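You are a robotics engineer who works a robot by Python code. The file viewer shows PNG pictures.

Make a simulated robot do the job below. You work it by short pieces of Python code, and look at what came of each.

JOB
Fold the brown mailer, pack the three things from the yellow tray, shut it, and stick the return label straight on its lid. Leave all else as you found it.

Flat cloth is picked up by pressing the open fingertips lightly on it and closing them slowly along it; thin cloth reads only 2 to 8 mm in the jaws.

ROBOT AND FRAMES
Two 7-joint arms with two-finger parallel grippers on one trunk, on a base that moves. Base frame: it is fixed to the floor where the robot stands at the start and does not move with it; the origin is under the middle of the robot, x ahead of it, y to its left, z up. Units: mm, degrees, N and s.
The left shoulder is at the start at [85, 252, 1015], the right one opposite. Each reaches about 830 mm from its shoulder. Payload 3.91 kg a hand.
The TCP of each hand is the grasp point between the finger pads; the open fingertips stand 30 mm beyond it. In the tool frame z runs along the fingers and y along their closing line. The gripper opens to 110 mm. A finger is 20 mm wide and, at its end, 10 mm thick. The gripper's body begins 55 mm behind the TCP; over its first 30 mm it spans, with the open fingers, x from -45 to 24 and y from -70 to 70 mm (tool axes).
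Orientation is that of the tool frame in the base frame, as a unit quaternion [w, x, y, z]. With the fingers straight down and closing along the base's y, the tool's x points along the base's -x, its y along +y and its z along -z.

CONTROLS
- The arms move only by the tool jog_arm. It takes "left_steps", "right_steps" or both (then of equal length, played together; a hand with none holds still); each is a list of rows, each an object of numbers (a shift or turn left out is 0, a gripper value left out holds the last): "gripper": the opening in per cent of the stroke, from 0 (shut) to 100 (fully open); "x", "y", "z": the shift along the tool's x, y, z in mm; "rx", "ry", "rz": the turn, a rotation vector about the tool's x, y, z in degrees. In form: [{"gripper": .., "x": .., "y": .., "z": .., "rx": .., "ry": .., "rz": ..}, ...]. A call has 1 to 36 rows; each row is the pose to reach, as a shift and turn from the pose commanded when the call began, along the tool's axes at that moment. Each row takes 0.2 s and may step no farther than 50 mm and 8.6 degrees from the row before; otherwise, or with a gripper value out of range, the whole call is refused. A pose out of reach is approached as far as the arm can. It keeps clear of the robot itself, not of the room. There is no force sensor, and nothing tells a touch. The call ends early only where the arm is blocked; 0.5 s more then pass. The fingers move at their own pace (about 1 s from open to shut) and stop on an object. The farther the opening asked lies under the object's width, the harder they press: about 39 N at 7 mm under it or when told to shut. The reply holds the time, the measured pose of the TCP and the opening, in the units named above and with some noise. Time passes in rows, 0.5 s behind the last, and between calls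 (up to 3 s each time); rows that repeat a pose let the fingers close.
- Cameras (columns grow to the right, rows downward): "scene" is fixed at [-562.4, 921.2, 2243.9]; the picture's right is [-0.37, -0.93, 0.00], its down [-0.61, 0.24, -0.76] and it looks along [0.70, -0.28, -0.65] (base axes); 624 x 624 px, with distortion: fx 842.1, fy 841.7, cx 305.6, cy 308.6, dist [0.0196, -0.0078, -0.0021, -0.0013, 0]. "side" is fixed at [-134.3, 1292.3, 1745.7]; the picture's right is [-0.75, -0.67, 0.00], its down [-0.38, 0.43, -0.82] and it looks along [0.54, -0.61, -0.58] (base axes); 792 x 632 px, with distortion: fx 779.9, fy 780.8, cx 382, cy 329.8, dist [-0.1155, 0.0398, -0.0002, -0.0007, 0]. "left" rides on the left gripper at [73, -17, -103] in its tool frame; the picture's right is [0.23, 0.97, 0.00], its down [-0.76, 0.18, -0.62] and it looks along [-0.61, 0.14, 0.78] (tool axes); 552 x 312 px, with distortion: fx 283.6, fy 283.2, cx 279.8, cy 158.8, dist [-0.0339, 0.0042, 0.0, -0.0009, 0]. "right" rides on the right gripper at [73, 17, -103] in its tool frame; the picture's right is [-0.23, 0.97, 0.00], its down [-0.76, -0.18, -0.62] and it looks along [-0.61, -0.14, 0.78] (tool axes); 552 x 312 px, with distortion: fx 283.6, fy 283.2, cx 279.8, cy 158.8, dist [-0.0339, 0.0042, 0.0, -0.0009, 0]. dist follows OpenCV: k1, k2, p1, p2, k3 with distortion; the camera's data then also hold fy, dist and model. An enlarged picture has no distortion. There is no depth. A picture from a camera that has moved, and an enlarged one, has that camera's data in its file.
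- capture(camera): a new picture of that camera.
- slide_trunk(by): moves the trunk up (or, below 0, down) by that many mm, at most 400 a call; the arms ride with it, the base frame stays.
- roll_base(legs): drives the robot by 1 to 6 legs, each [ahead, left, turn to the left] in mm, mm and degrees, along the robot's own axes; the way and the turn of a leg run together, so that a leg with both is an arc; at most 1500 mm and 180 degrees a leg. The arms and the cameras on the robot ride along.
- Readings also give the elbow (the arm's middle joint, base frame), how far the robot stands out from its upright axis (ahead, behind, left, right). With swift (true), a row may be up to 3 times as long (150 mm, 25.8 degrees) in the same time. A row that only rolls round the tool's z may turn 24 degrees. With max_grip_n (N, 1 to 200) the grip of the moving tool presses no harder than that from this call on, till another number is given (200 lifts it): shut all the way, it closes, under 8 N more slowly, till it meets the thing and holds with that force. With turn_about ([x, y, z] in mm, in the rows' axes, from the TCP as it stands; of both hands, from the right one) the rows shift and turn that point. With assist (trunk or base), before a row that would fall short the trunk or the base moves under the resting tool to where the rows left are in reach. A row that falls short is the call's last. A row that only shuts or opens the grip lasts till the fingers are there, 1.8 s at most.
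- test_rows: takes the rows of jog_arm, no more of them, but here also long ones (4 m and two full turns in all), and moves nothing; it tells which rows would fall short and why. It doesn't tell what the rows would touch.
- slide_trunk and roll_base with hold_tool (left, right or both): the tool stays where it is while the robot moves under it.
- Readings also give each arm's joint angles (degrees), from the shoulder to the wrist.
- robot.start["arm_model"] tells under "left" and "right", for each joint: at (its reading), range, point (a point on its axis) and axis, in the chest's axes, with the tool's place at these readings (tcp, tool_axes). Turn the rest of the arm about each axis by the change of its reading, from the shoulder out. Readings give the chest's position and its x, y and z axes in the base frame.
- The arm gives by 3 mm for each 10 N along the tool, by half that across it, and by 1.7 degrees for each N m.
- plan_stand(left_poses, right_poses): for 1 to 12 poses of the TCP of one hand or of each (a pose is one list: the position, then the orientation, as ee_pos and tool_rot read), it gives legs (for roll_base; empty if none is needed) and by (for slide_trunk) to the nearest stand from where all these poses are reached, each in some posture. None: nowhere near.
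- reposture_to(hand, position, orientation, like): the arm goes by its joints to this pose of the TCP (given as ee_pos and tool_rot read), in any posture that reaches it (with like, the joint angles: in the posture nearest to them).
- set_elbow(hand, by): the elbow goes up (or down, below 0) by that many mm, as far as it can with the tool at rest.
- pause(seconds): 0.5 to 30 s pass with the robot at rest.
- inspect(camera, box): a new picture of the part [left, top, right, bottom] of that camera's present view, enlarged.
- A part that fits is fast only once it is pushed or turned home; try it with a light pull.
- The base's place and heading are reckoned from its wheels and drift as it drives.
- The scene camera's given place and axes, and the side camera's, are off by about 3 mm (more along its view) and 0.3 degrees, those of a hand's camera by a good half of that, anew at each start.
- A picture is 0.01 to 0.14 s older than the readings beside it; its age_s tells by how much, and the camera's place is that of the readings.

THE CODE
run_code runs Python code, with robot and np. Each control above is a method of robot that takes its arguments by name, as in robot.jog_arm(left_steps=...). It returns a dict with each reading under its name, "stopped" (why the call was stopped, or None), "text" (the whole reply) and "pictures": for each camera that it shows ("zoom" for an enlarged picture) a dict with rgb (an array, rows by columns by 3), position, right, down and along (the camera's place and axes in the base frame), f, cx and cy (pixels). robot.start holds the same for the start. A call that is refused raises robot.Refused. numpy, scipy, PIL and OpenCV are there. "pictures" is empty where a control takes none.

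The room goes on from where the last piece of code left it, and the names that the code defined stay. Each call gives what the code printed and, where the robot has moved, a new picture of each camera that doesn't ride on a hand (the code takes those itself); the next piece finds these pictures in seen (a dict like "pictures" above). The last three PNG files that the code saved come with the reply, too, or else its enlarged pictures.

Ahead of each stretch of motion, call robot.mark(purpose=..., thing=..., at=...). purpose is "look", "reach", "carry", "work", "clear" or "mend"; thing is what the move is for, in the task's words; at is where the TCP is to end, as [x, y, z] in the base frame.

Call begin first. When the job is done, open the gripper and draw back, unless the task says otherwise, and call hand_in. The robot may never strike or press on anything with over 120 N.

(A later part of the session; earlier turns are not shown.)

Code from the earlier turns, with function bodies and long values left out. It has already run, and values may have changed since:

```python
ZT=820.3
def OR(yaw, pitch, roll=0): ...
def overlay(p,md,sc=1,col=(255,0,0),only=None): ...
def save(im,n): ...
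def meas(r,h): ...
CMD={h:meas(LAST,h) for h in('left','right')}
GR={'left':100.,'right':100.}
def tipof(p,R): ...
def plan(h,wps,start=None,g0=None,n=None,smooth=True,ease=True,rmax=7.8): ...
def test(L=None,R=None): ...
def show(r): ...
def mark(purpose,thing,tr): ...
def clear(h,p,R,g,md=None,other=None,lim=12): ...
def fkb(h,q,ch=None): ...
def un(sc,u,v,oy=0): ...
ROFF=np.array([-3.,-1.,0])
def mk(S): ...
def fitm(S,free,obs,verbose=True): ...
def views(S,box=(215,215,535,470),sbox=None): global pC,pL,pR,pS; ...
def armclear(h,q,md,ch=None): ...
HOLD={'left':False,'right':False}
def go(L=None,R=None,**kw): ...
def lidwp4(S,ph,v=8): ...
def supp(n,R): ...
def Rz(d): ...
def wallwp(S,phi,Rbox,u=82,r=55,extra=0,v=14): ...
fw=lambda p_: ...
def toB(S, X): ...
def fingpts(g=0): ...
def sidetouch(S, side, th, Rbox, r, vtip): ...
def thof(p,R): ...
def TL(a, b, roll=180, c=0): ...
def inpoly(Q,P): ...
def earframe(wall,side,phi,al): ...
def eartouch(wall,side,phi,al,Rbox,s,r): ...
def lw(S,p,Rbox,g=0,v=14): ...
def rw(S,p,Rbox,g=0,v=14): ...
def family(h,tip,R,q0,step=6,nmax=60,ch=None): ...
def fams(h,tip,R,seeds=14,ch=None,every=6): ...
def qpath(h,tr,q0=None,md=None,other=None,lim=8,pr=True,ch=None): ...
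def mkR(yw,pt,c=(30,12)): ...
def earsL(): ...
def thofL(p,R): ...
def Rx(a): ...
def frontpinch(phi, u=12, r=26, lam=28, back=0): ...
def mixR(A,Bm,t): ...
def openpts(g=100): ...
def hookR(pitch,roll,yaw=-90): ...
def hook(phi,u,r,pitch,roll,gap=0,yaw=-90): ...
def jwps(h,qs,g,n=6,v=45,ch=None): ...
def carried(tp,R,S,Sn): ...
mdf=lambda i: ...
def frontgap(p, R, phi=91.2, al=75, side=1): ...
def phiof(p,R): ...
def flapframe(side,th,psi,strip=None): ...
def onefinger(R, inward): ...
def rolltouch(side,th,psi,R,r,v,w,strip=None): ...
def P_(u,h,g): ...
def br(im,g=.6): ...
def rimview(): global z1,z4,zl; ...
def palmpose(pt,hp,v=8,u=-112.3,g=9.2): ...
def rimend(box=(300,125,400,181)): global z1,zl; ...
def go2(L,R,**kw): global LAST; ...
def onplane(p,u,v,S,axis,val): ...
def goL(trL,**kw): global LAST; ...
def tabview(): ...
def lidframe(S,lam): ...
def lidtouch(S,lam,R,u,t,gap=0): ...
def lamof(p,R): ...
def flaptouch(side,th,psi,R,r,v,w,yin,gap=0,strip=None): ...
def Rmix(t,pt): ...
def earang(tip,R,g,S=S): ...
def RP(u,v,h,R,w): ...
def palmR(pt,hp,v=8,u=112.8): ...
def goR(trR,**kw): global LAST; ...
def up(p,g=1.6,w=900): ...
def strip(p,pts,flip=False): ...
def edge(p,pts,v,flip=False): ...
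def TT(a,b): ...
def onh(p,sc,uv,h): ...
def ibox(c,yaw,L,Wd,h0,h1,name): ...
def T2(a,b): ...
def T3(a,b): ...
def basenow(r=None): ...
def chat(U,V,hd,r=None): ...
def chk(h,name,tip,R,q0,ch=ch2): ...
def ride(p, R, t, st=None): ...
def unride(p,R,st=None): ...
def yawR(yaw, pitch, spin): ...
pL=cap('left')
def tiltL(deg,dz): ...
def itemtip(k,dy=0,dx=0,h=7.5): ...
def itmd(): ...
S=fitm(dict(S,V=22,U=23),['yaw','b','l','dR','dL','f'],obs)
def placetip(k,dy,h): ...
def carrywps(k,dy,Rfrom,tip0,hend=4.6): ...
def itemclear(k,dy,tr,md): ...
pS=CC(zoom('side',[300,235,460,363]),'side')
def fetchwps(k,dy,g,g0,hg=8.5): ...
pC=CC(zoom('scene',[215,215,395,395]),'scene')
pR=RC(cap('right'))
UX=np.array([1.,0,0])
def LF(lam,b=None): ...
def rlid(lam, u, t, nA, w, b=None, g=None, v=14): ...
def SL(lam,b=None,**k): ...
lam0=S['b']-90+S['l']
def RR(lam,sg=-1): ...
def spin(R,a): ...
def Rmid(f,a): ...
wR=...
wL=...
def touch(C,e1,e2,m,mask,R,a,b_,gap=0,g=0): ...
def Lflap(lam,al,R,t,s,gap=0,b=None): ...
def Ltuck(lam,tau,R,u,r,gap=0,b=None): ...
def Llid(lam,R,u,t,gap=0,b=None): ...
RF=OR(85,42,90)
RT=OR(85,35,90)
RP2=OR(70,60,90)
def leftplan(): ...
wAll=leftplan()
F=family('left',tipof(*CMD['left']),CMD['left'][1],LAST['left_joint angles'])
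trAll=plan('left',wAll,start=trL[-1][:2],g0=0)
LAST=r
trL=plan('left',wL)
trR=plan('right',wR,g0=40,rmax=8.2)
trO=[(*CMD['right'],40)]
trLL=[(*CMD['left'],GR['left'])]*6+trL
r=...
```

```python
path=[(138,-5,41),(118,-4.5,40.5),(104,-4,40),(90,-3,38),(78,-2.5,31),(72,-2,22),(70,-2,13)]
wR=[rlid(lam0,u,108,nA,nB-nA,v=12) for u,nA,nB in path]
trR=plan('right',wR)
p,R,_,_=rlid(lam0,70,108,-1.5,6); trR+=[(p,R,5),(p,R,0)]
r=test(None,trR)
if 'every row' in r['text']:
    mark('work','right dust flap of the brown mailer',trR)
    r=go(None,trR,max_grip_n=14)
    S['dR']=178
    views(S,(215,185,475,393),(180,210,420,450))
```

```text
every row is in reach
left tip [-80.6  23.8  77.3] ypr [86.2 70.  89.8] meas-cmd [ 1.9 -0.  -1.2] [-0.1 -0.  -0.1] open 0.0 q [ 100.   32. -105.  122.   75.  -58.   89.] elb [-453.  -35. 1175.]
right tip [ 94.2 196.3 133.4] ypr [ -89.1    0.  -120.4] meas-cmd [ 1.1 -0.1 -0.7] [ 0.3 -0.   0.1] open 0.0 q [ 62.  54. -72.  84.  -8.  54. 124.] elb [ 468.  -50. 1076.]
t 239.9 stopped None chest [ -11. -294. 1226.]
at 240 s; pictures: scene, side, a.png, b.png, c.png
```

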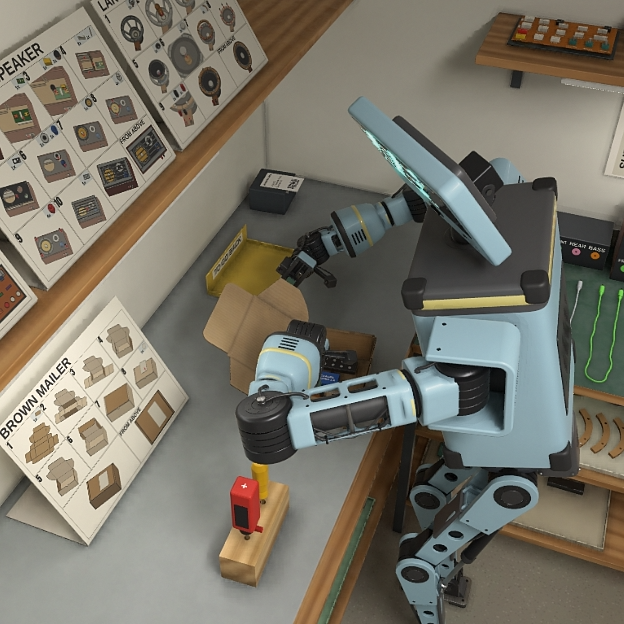

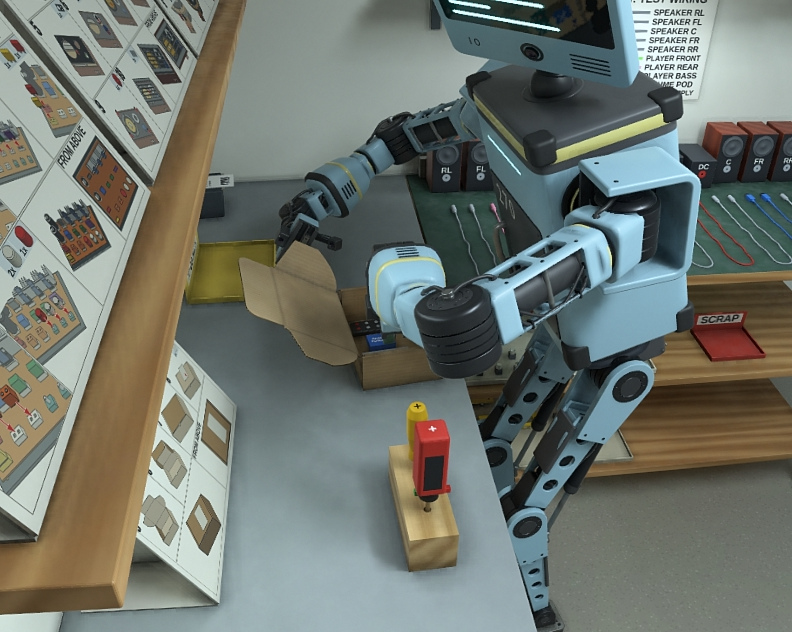

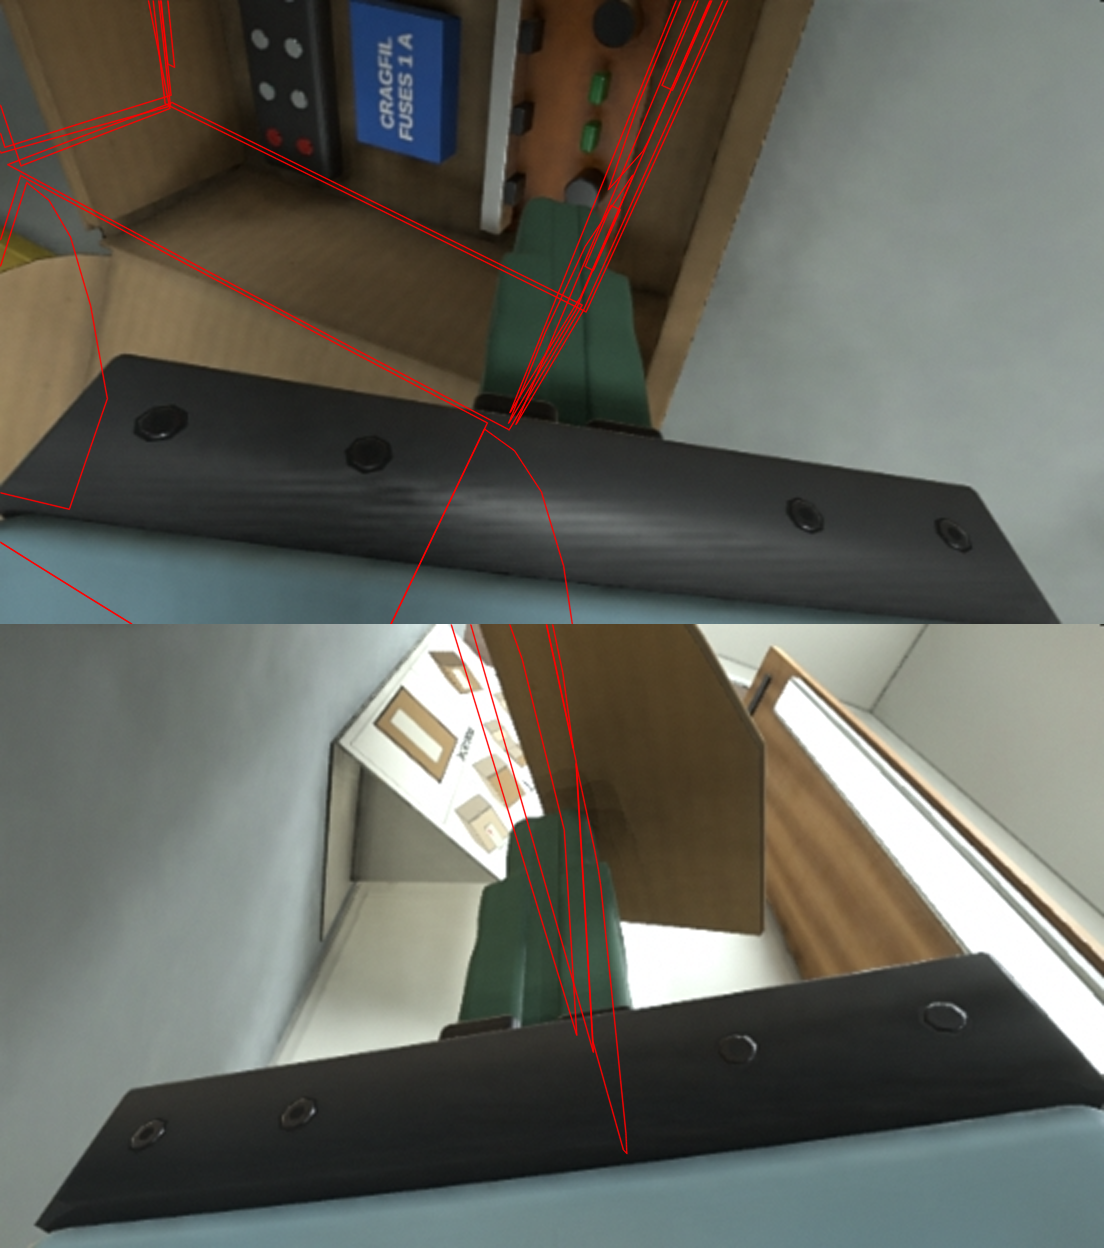

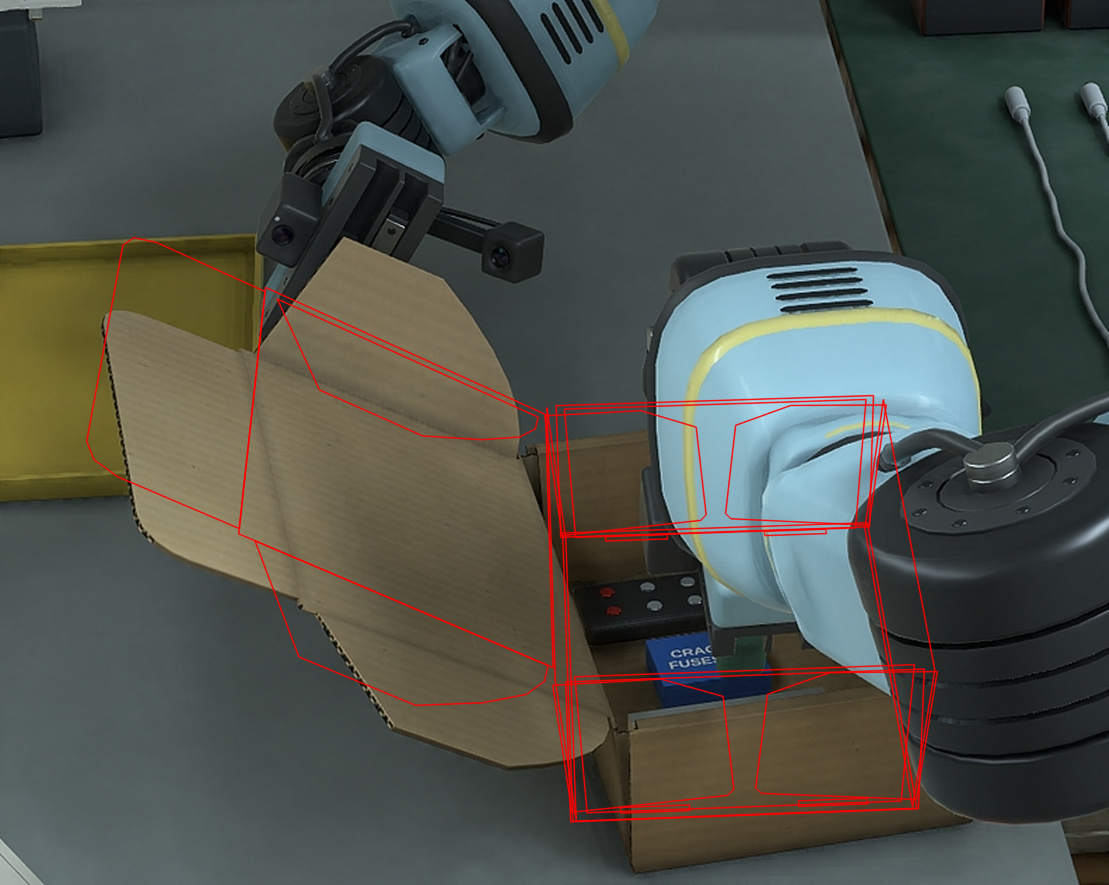

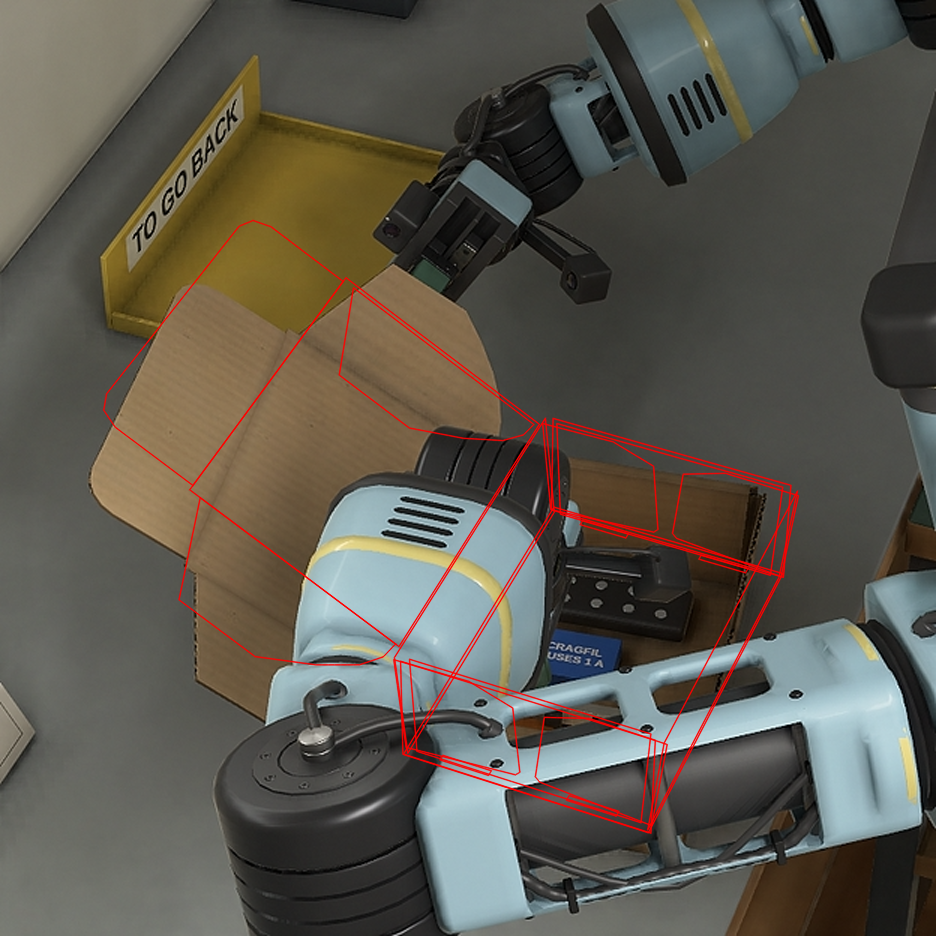

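```python
obs=[(pS,un(1.4,343,238),('dR',5)),(pS,un(1.4,443,278),('dR',4)),(pS,un(1.4,393,729),('dL',5)),(pS,un(1.4,510,767),('dL',4)),(pS,un(1.4,299,605),('l',3)),(pS,un(1.4,248,350),('l',2)),
(pC,un(1.5,394,265),('dR',5)),(pC,un(1.5,466,312),('dR',4)),(pC,un(1.5,196,680),('dL',5)),(pC,un(1.5,187,568),('l',3)),(pC,un(1.5,291,329),('l',2)),(pC,un(1.5,765,489),('f',2)),
(pR,un(2,763,933,624),('dR',5)),(pR,un(2,763,741,624),('dR',4)),(pS,un(1.4,634,870),('base',3)),(pL,un(2,240,167),('base',2))]
S2=fitm(dict(S,dR=55,U=0,yaw=8),['U','V','yaw','b','l','dR','dL','f'],obs)
md=mk(S2)
save(np.vstack([overlay(pL,md,2),overlay(pR,md,2)]),'a.png'); save(overlay(pS,md,1.4),'b.png'); save(overlay(pC,md,1.5),'c.png')
print('left tip in box',toB(S2,tipof(*meas(LAST,'left'))).round(1),'right',toB(S2,tipof(*meas(LAST,'right'))-ROFF).round(1))
```

```text
{'U': -2.1, 'V': 18.0, 'yaw': 9.0, 'tip': 0, 'b': 85.8, 'l': -54.3, 'dR': 53.6, 'dL': -0.4, 'ebR': 90, 'f': 84.3, 'efR': 90, 'oR': 90, 'ebL': 90, 'efL': 90, 'oL': 90, 'iL': 180, 'iR': 180} [0.9 0.8 0.3 0.4 0.8 3.1 0.2 0.6 1.1 1.3 1.  4.3 0.2 1.5 0.5 3.7]
left tip in box [[-76.6  18.   77.3]] right [[126.1 161.6 133.4]]
at 240 s; pictures: a.png, b.png, c.png
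```

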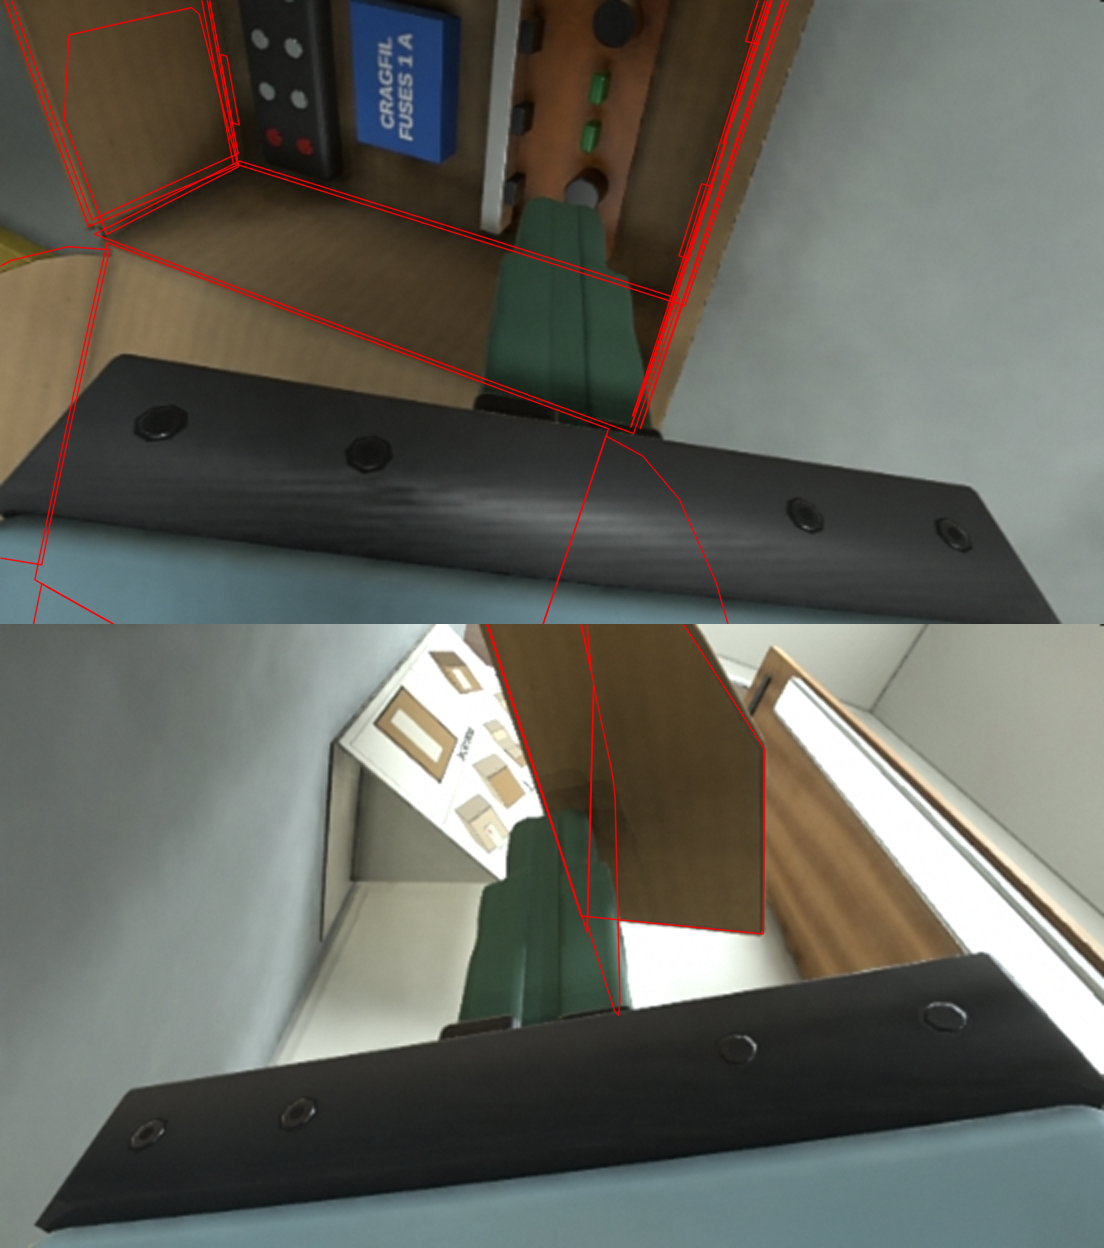

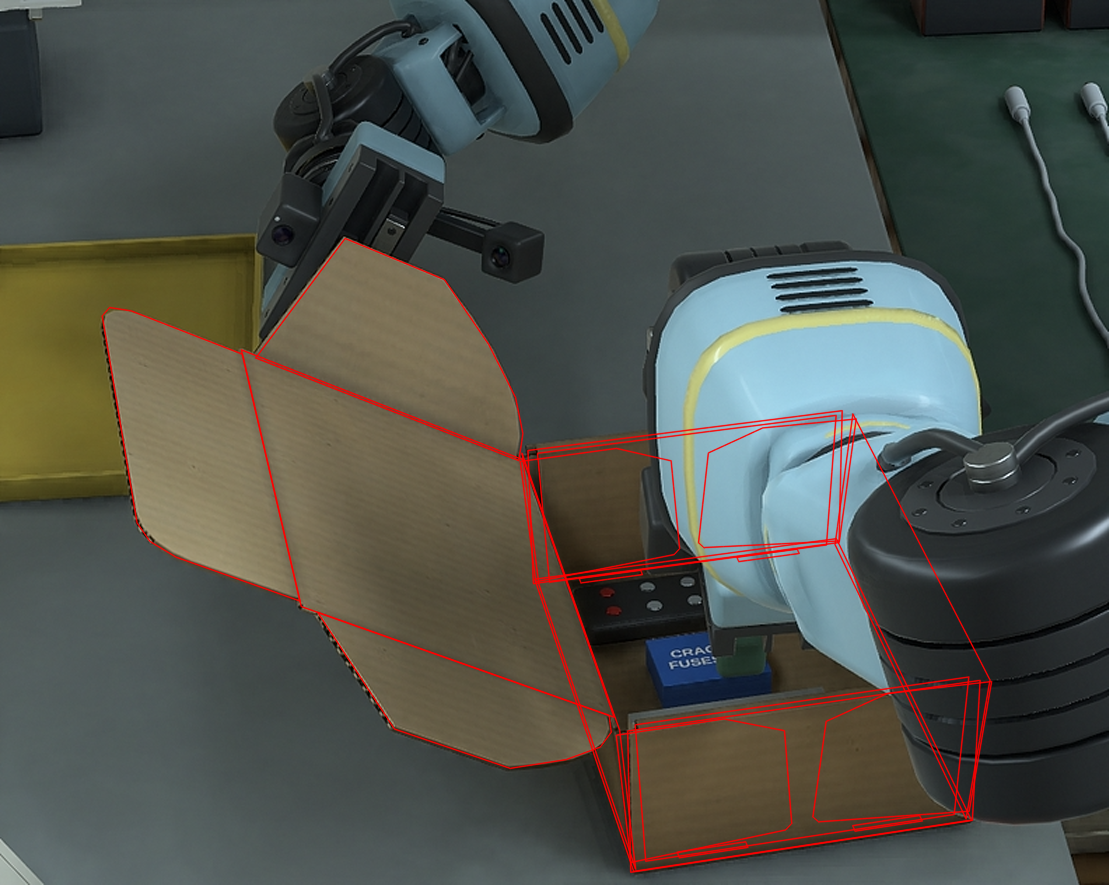

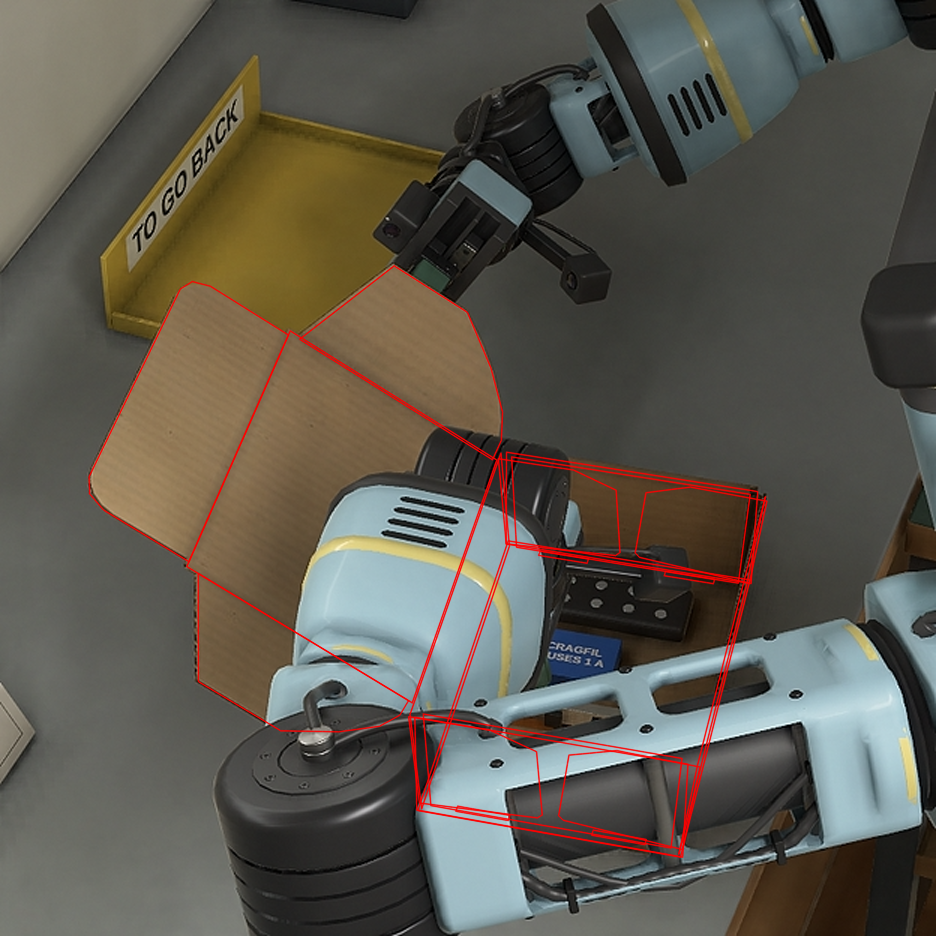

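```python
S=S2; Sn=dict(S,U=23.,V=35.,yaw=-1.)
RC_=OR(0,72,180)
Rl0=Rz(-S['yaw'])@CMD['left'][1]
wL=[lw(S,(-84,17,94),mixR(Rl0,RC_,.25),12,14),lw(S,(-108,16,98),mixR(Rl0,RC_,.8),28,16),lw(S,(-113,18,80),RC_,28,16),lw(S,(-113,30,30),RC_,28,20)]
trL=plan('left',wL); trL+=[(trL[-1][0],trL[-1][1],0)]
qL1=qpath('left',trL,md=mk(S),lim=8)
S_old=S; S=Sn
trR=plan('right',[rlid(lam0,165,108,-5,47,v=16)])
trL2=plan('left',[lw(Sn,(-113,30,30),RC_,0,8)],start=trL[-1][:2],g0=0,rmax=3)
qpath('left',trL2,q0=qL1,md=mk(Sn),lim=0); qpath('right',trR,md=mk(S_old),lim=8)
S=S_old
r=test(trL+trL2,trR)
```

```text
0 [-84.  23.  87.] [ 101.   31. -105.  124.   74.  -60.   93.]  [-449.  -32. 1185.] {} {}
1 [-90.  21.  95.] [ 104.   29. -105.  127.   70.  -66.  100.]  [-439.  -24. 1197.] {} {}
2 [-103.   18.   97.] [ 105.   27. -107.  130.   65.  -73.  108.]  [-427.  -17. 1206.] {} {}
3 [-113.   17.   96.] [ 106.   24. -109.  132.   62.  -79.  114.]  [-412.   -8. 1211.] {} {}
4 [-117.   18.   78.] [ 105.   21. -112.  131.   57.  -82.  117.]  [-397.   -2. 1201.] {} {}
5 [-118.   21.   60.] [ 103.   21. -114.  129.   55.  -80.  117.]  [-396.   -3. 1190.] {} {}
6 [-118.   27.   41.] [ 101.   20. -116.  126.   52.  -79.  116.]  [-394.   -3. 1178.] {} {}
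7 [-118.   30.   30.] [ 100.   20. -116.  125.   51.  -78.  116.]  [-393.   -4. 1172.] {} {}
8 [-118.   30.   30.] [ 100.   20. -116.  125.   51.  -78.  116.]  [-393.   -4. 1172.] {'fing-ebL': 1, 'fing-oL': 1, 'fing-iL': 2} {}
0 [-116.   33.   30.] [ 100.   20. -116.  124.   51.  -77.  115.]  [-392.   -3. 1173.] {} {}
1 [-111.   39.   30.] [ 101.   19. -116.  123.   52.  -76.  113.]  [-389.   -1. 1175.] {} {}
2 [-106.   45.   30.] [ 101.   19. -116.  122.   52.  -75.  111.]  [-385.    0. 1176.] {} {}
3 [-102.   52.   30.] [ 101.   18. -116.  120.   53.  -74.  108.]  [-382.    2. 1178.] {} {}
4 [-97.  58.  30.] [ 101.   18. -116.  119.   53.  -73.  106.]  [-379.    3. 1179.] {} {}
5 [-92.  64.  30.] [ 102.   17. -116.  118.   54.  -72.  104.]  [-376.    4. 1180.] {} {}
6 [-89.  67.  30.] [ 102.   17. -116.  117.   54.  -71.  103.]  [-374.    5. 1181.] {} {}
0 [101. 197. 135.] [ 62.  55. -71.  84.  -8.  55. 124.]  [ 469.  -50. 1076.] {'fing-dR': 8} {}
1 [117. 197. 138.] [ 62.  56. -71.  83.  -8.  57. 124.]  [ 475.  -55. 1080.] {} {}
2 [133. 197. 140.] [ 62.  58. -71.  83.  -7.  59. 124.]  [ 481.  -59. 1085.] {} {}
3 [148. 197. 143.] [ 62.  59. -71.  82.  -7.  61. 124.]  [ 486.  -63. 1089.] {} {}
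4 [164. 198. 145.] [ 62.  60. -70.  81.  -6.  63. 124.]  [ 491.  -66. 1093.] {} {}
5 [180. 198. 148.] [ 62.  61. -70.  80.  -6.  66. 124.]  [ 495.  -70. 1097.] {} {}
6 [188. 198. 149.] [ 62.  62. -70.  79.  -6.  67. 124.]  [ 497.  -71. 1099.] {} {}
every row is in reach
at 240 s; pictures: scene, side
```

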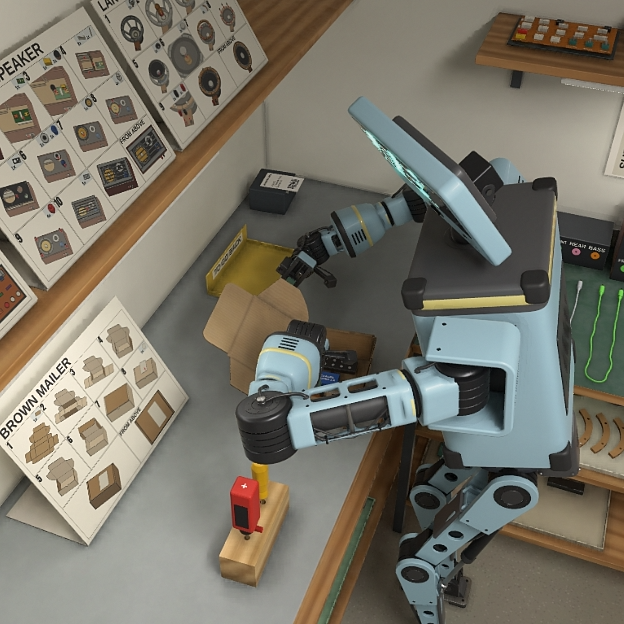

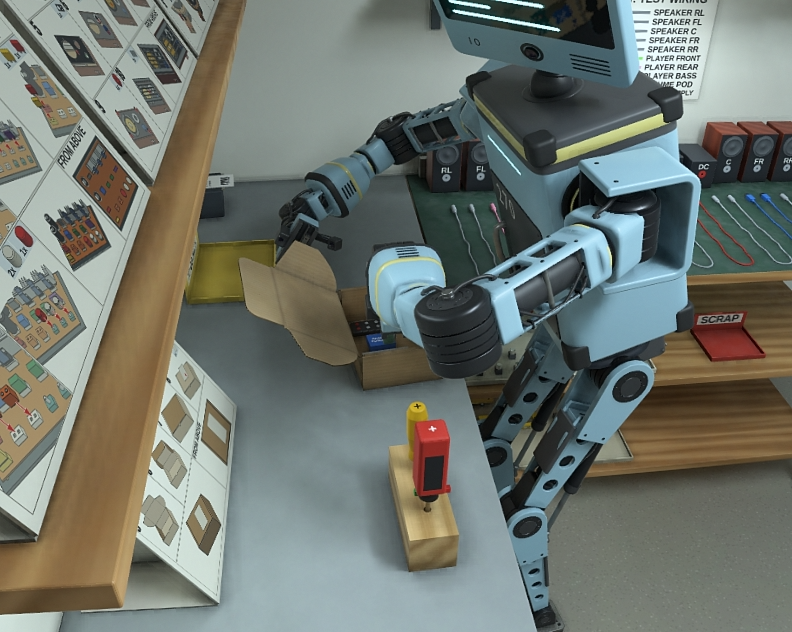

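```python
mark('mend','left side wall of the brown mailer',trL2)
r=go(trL+[trL[-1]]*2+trL2,trR,max_grip_n=200)
S=dict(Sn)
views(S,(215,185,475,393),(180,210,420,450))
```

```text
left tip [-89.9  66.4  29.2] ypr [   0.7   72.2 -179.8] meas-cmd [-0.3 -0.5 -0.7] [-0.2  0.1  0.1] open 8.6 q [ 102.   17. -116.  117.   54.  -71.  103.] elb [-373.    8. 1179.]
right tip [188.4 196.6 145.4] ypr [ -88.9    0.2 -120.3] meas-cmd [ 0.5 -1.4 -3.5] [ 0.2 -0.2 -0.1] open 47.0 q [ 61.  62. -70.  79.  -6.  67. 124.] elb [ 501.  -73. 1097.]
t 244.7 stopped None chest [ -10. -293. 1226.]
at 245 s; pictures: scene, side, a.png, b.png, c.png
```

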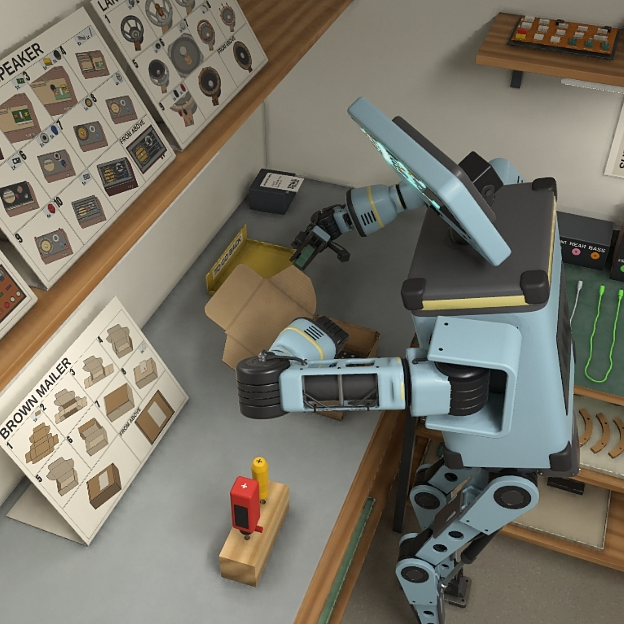

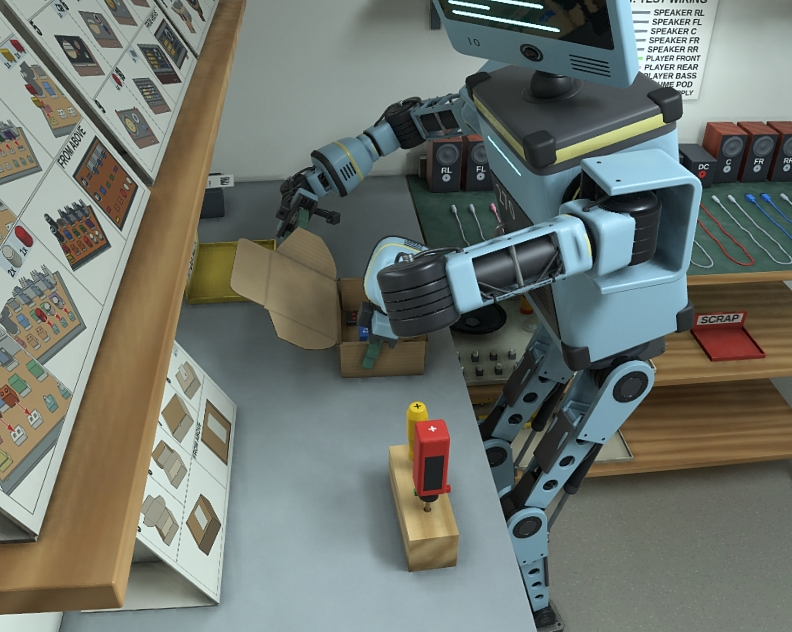

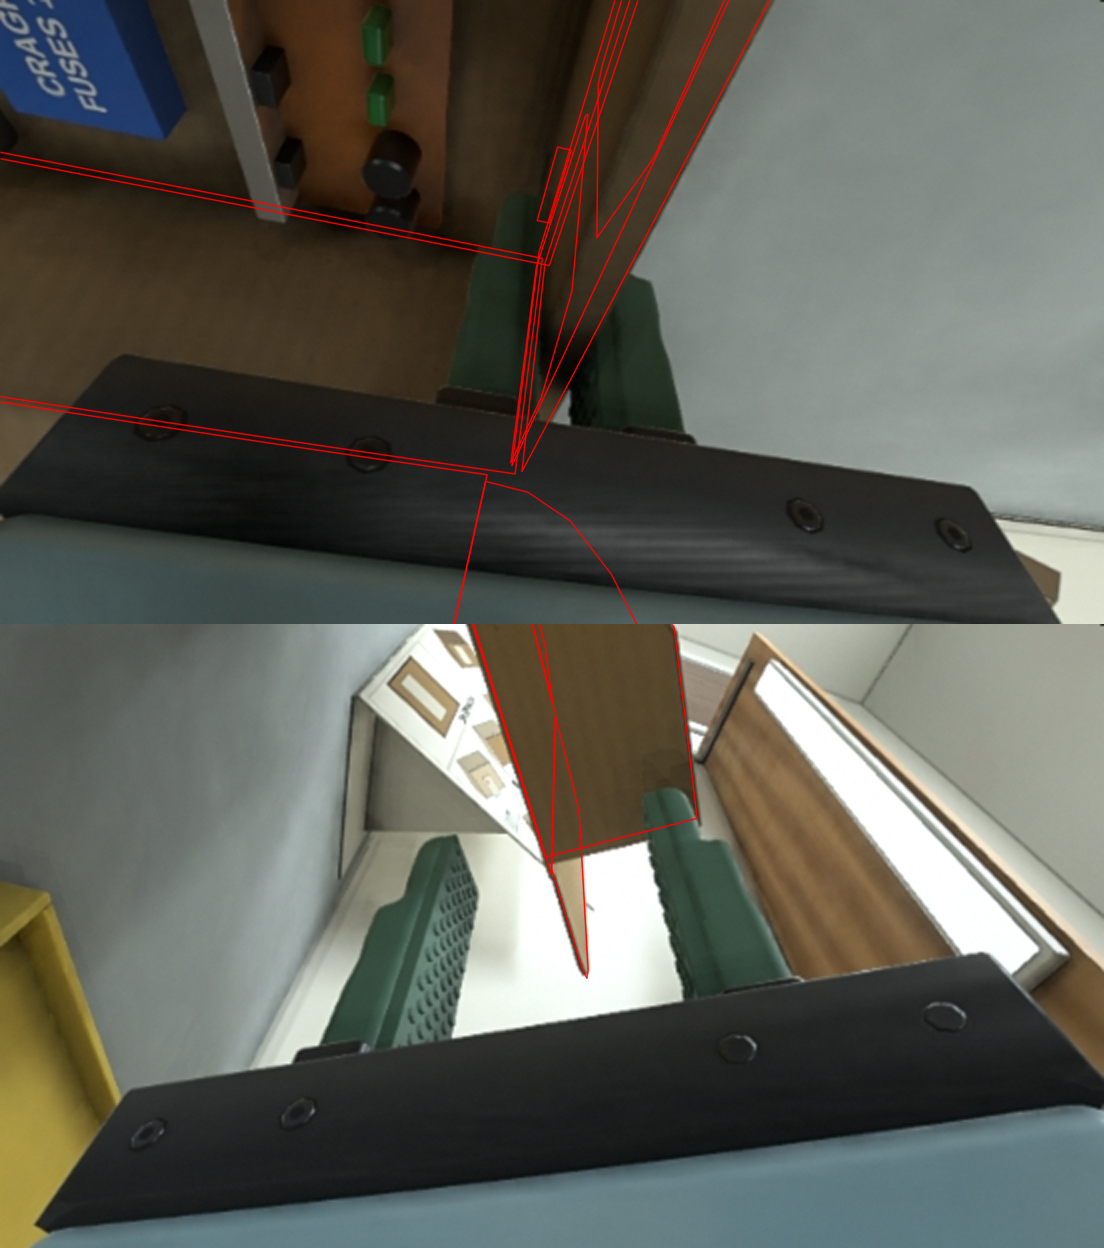

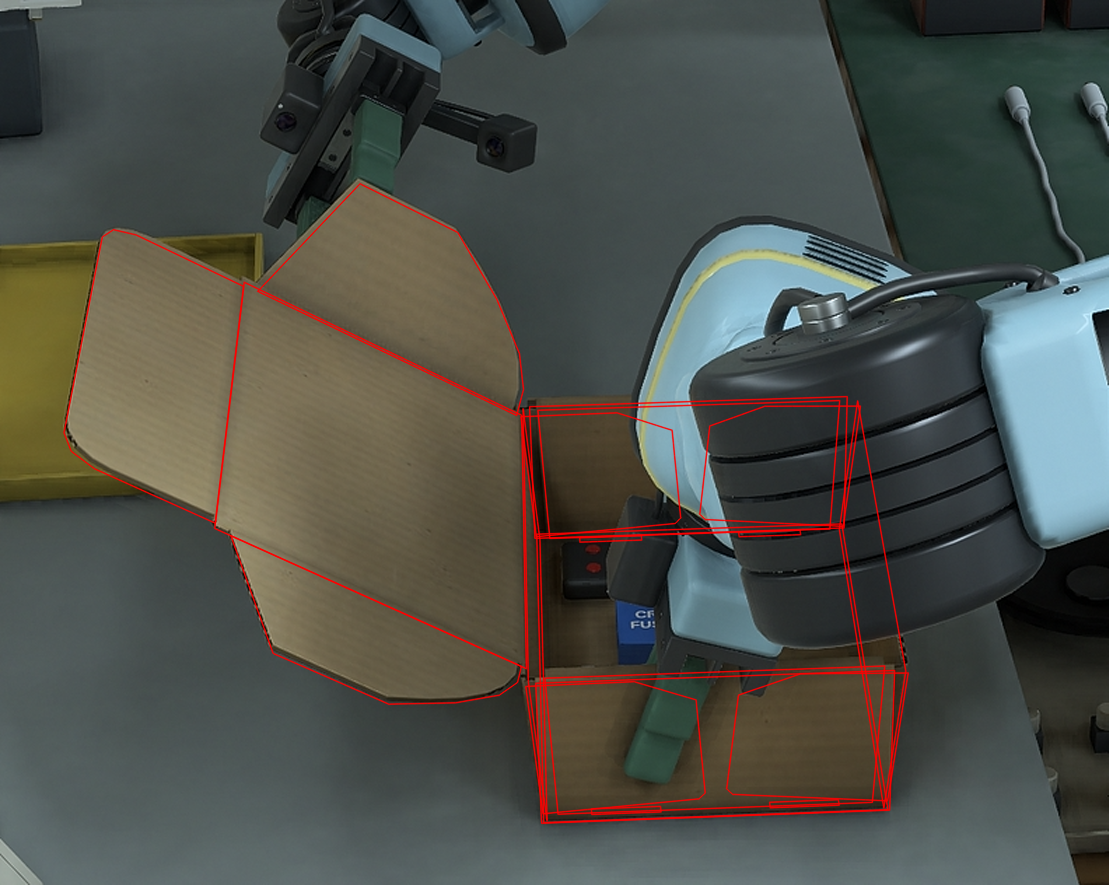

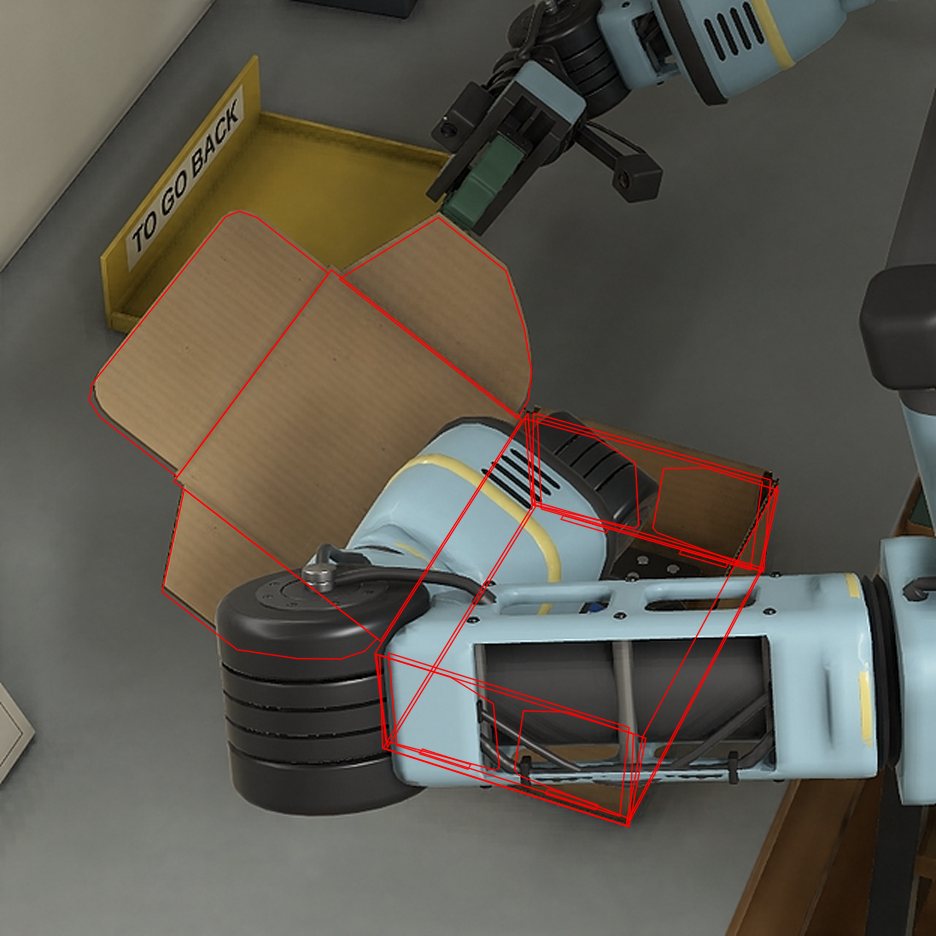

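```python
S['U']=24.; lam0=S['b']-90+S['l']
path=[(138,-5,41),(118,-5,40.5),(104,-5,40),(88,-4,38),(76,-3.5,33)]
trR=plan('right',[rlid(lam0,u,108,nA,nB-nA,v=13) for u,nA,nB in path])
mark('work','right dust flap of the brown mailer',trR)
r=go(None,trR)
S['dR']=133
views(S,(215,185,475,393),(180,210,420,450))
```

```text
left tip [-95.7  63.8  29.9] ypr [  -3.4   72.2 -177.9] meas-cmd [-5.6 -3.1 -0. ] [-0.3  0.6  2.4] open 9.3 q [ 102.   17. -116.  118.   54.  -73.  105.] elb [-374.    5. 1180.]
right tip [112.1 206.5 148.5] ypr [ -87.2    0.9 -122.4] meas-cmd [12.2  5.9  1.1] [ 0.9 -0.9 -1.8] open 36.5 q [ 64.  57. -72.  86.  -7.  53. 123.] elb [ 477.  -52. 1087.]
t 246.6 stopped None chest [  -9. -293. 1224.]
at 247 s; pictures: scene, side, a.png, b.png, c.png
```

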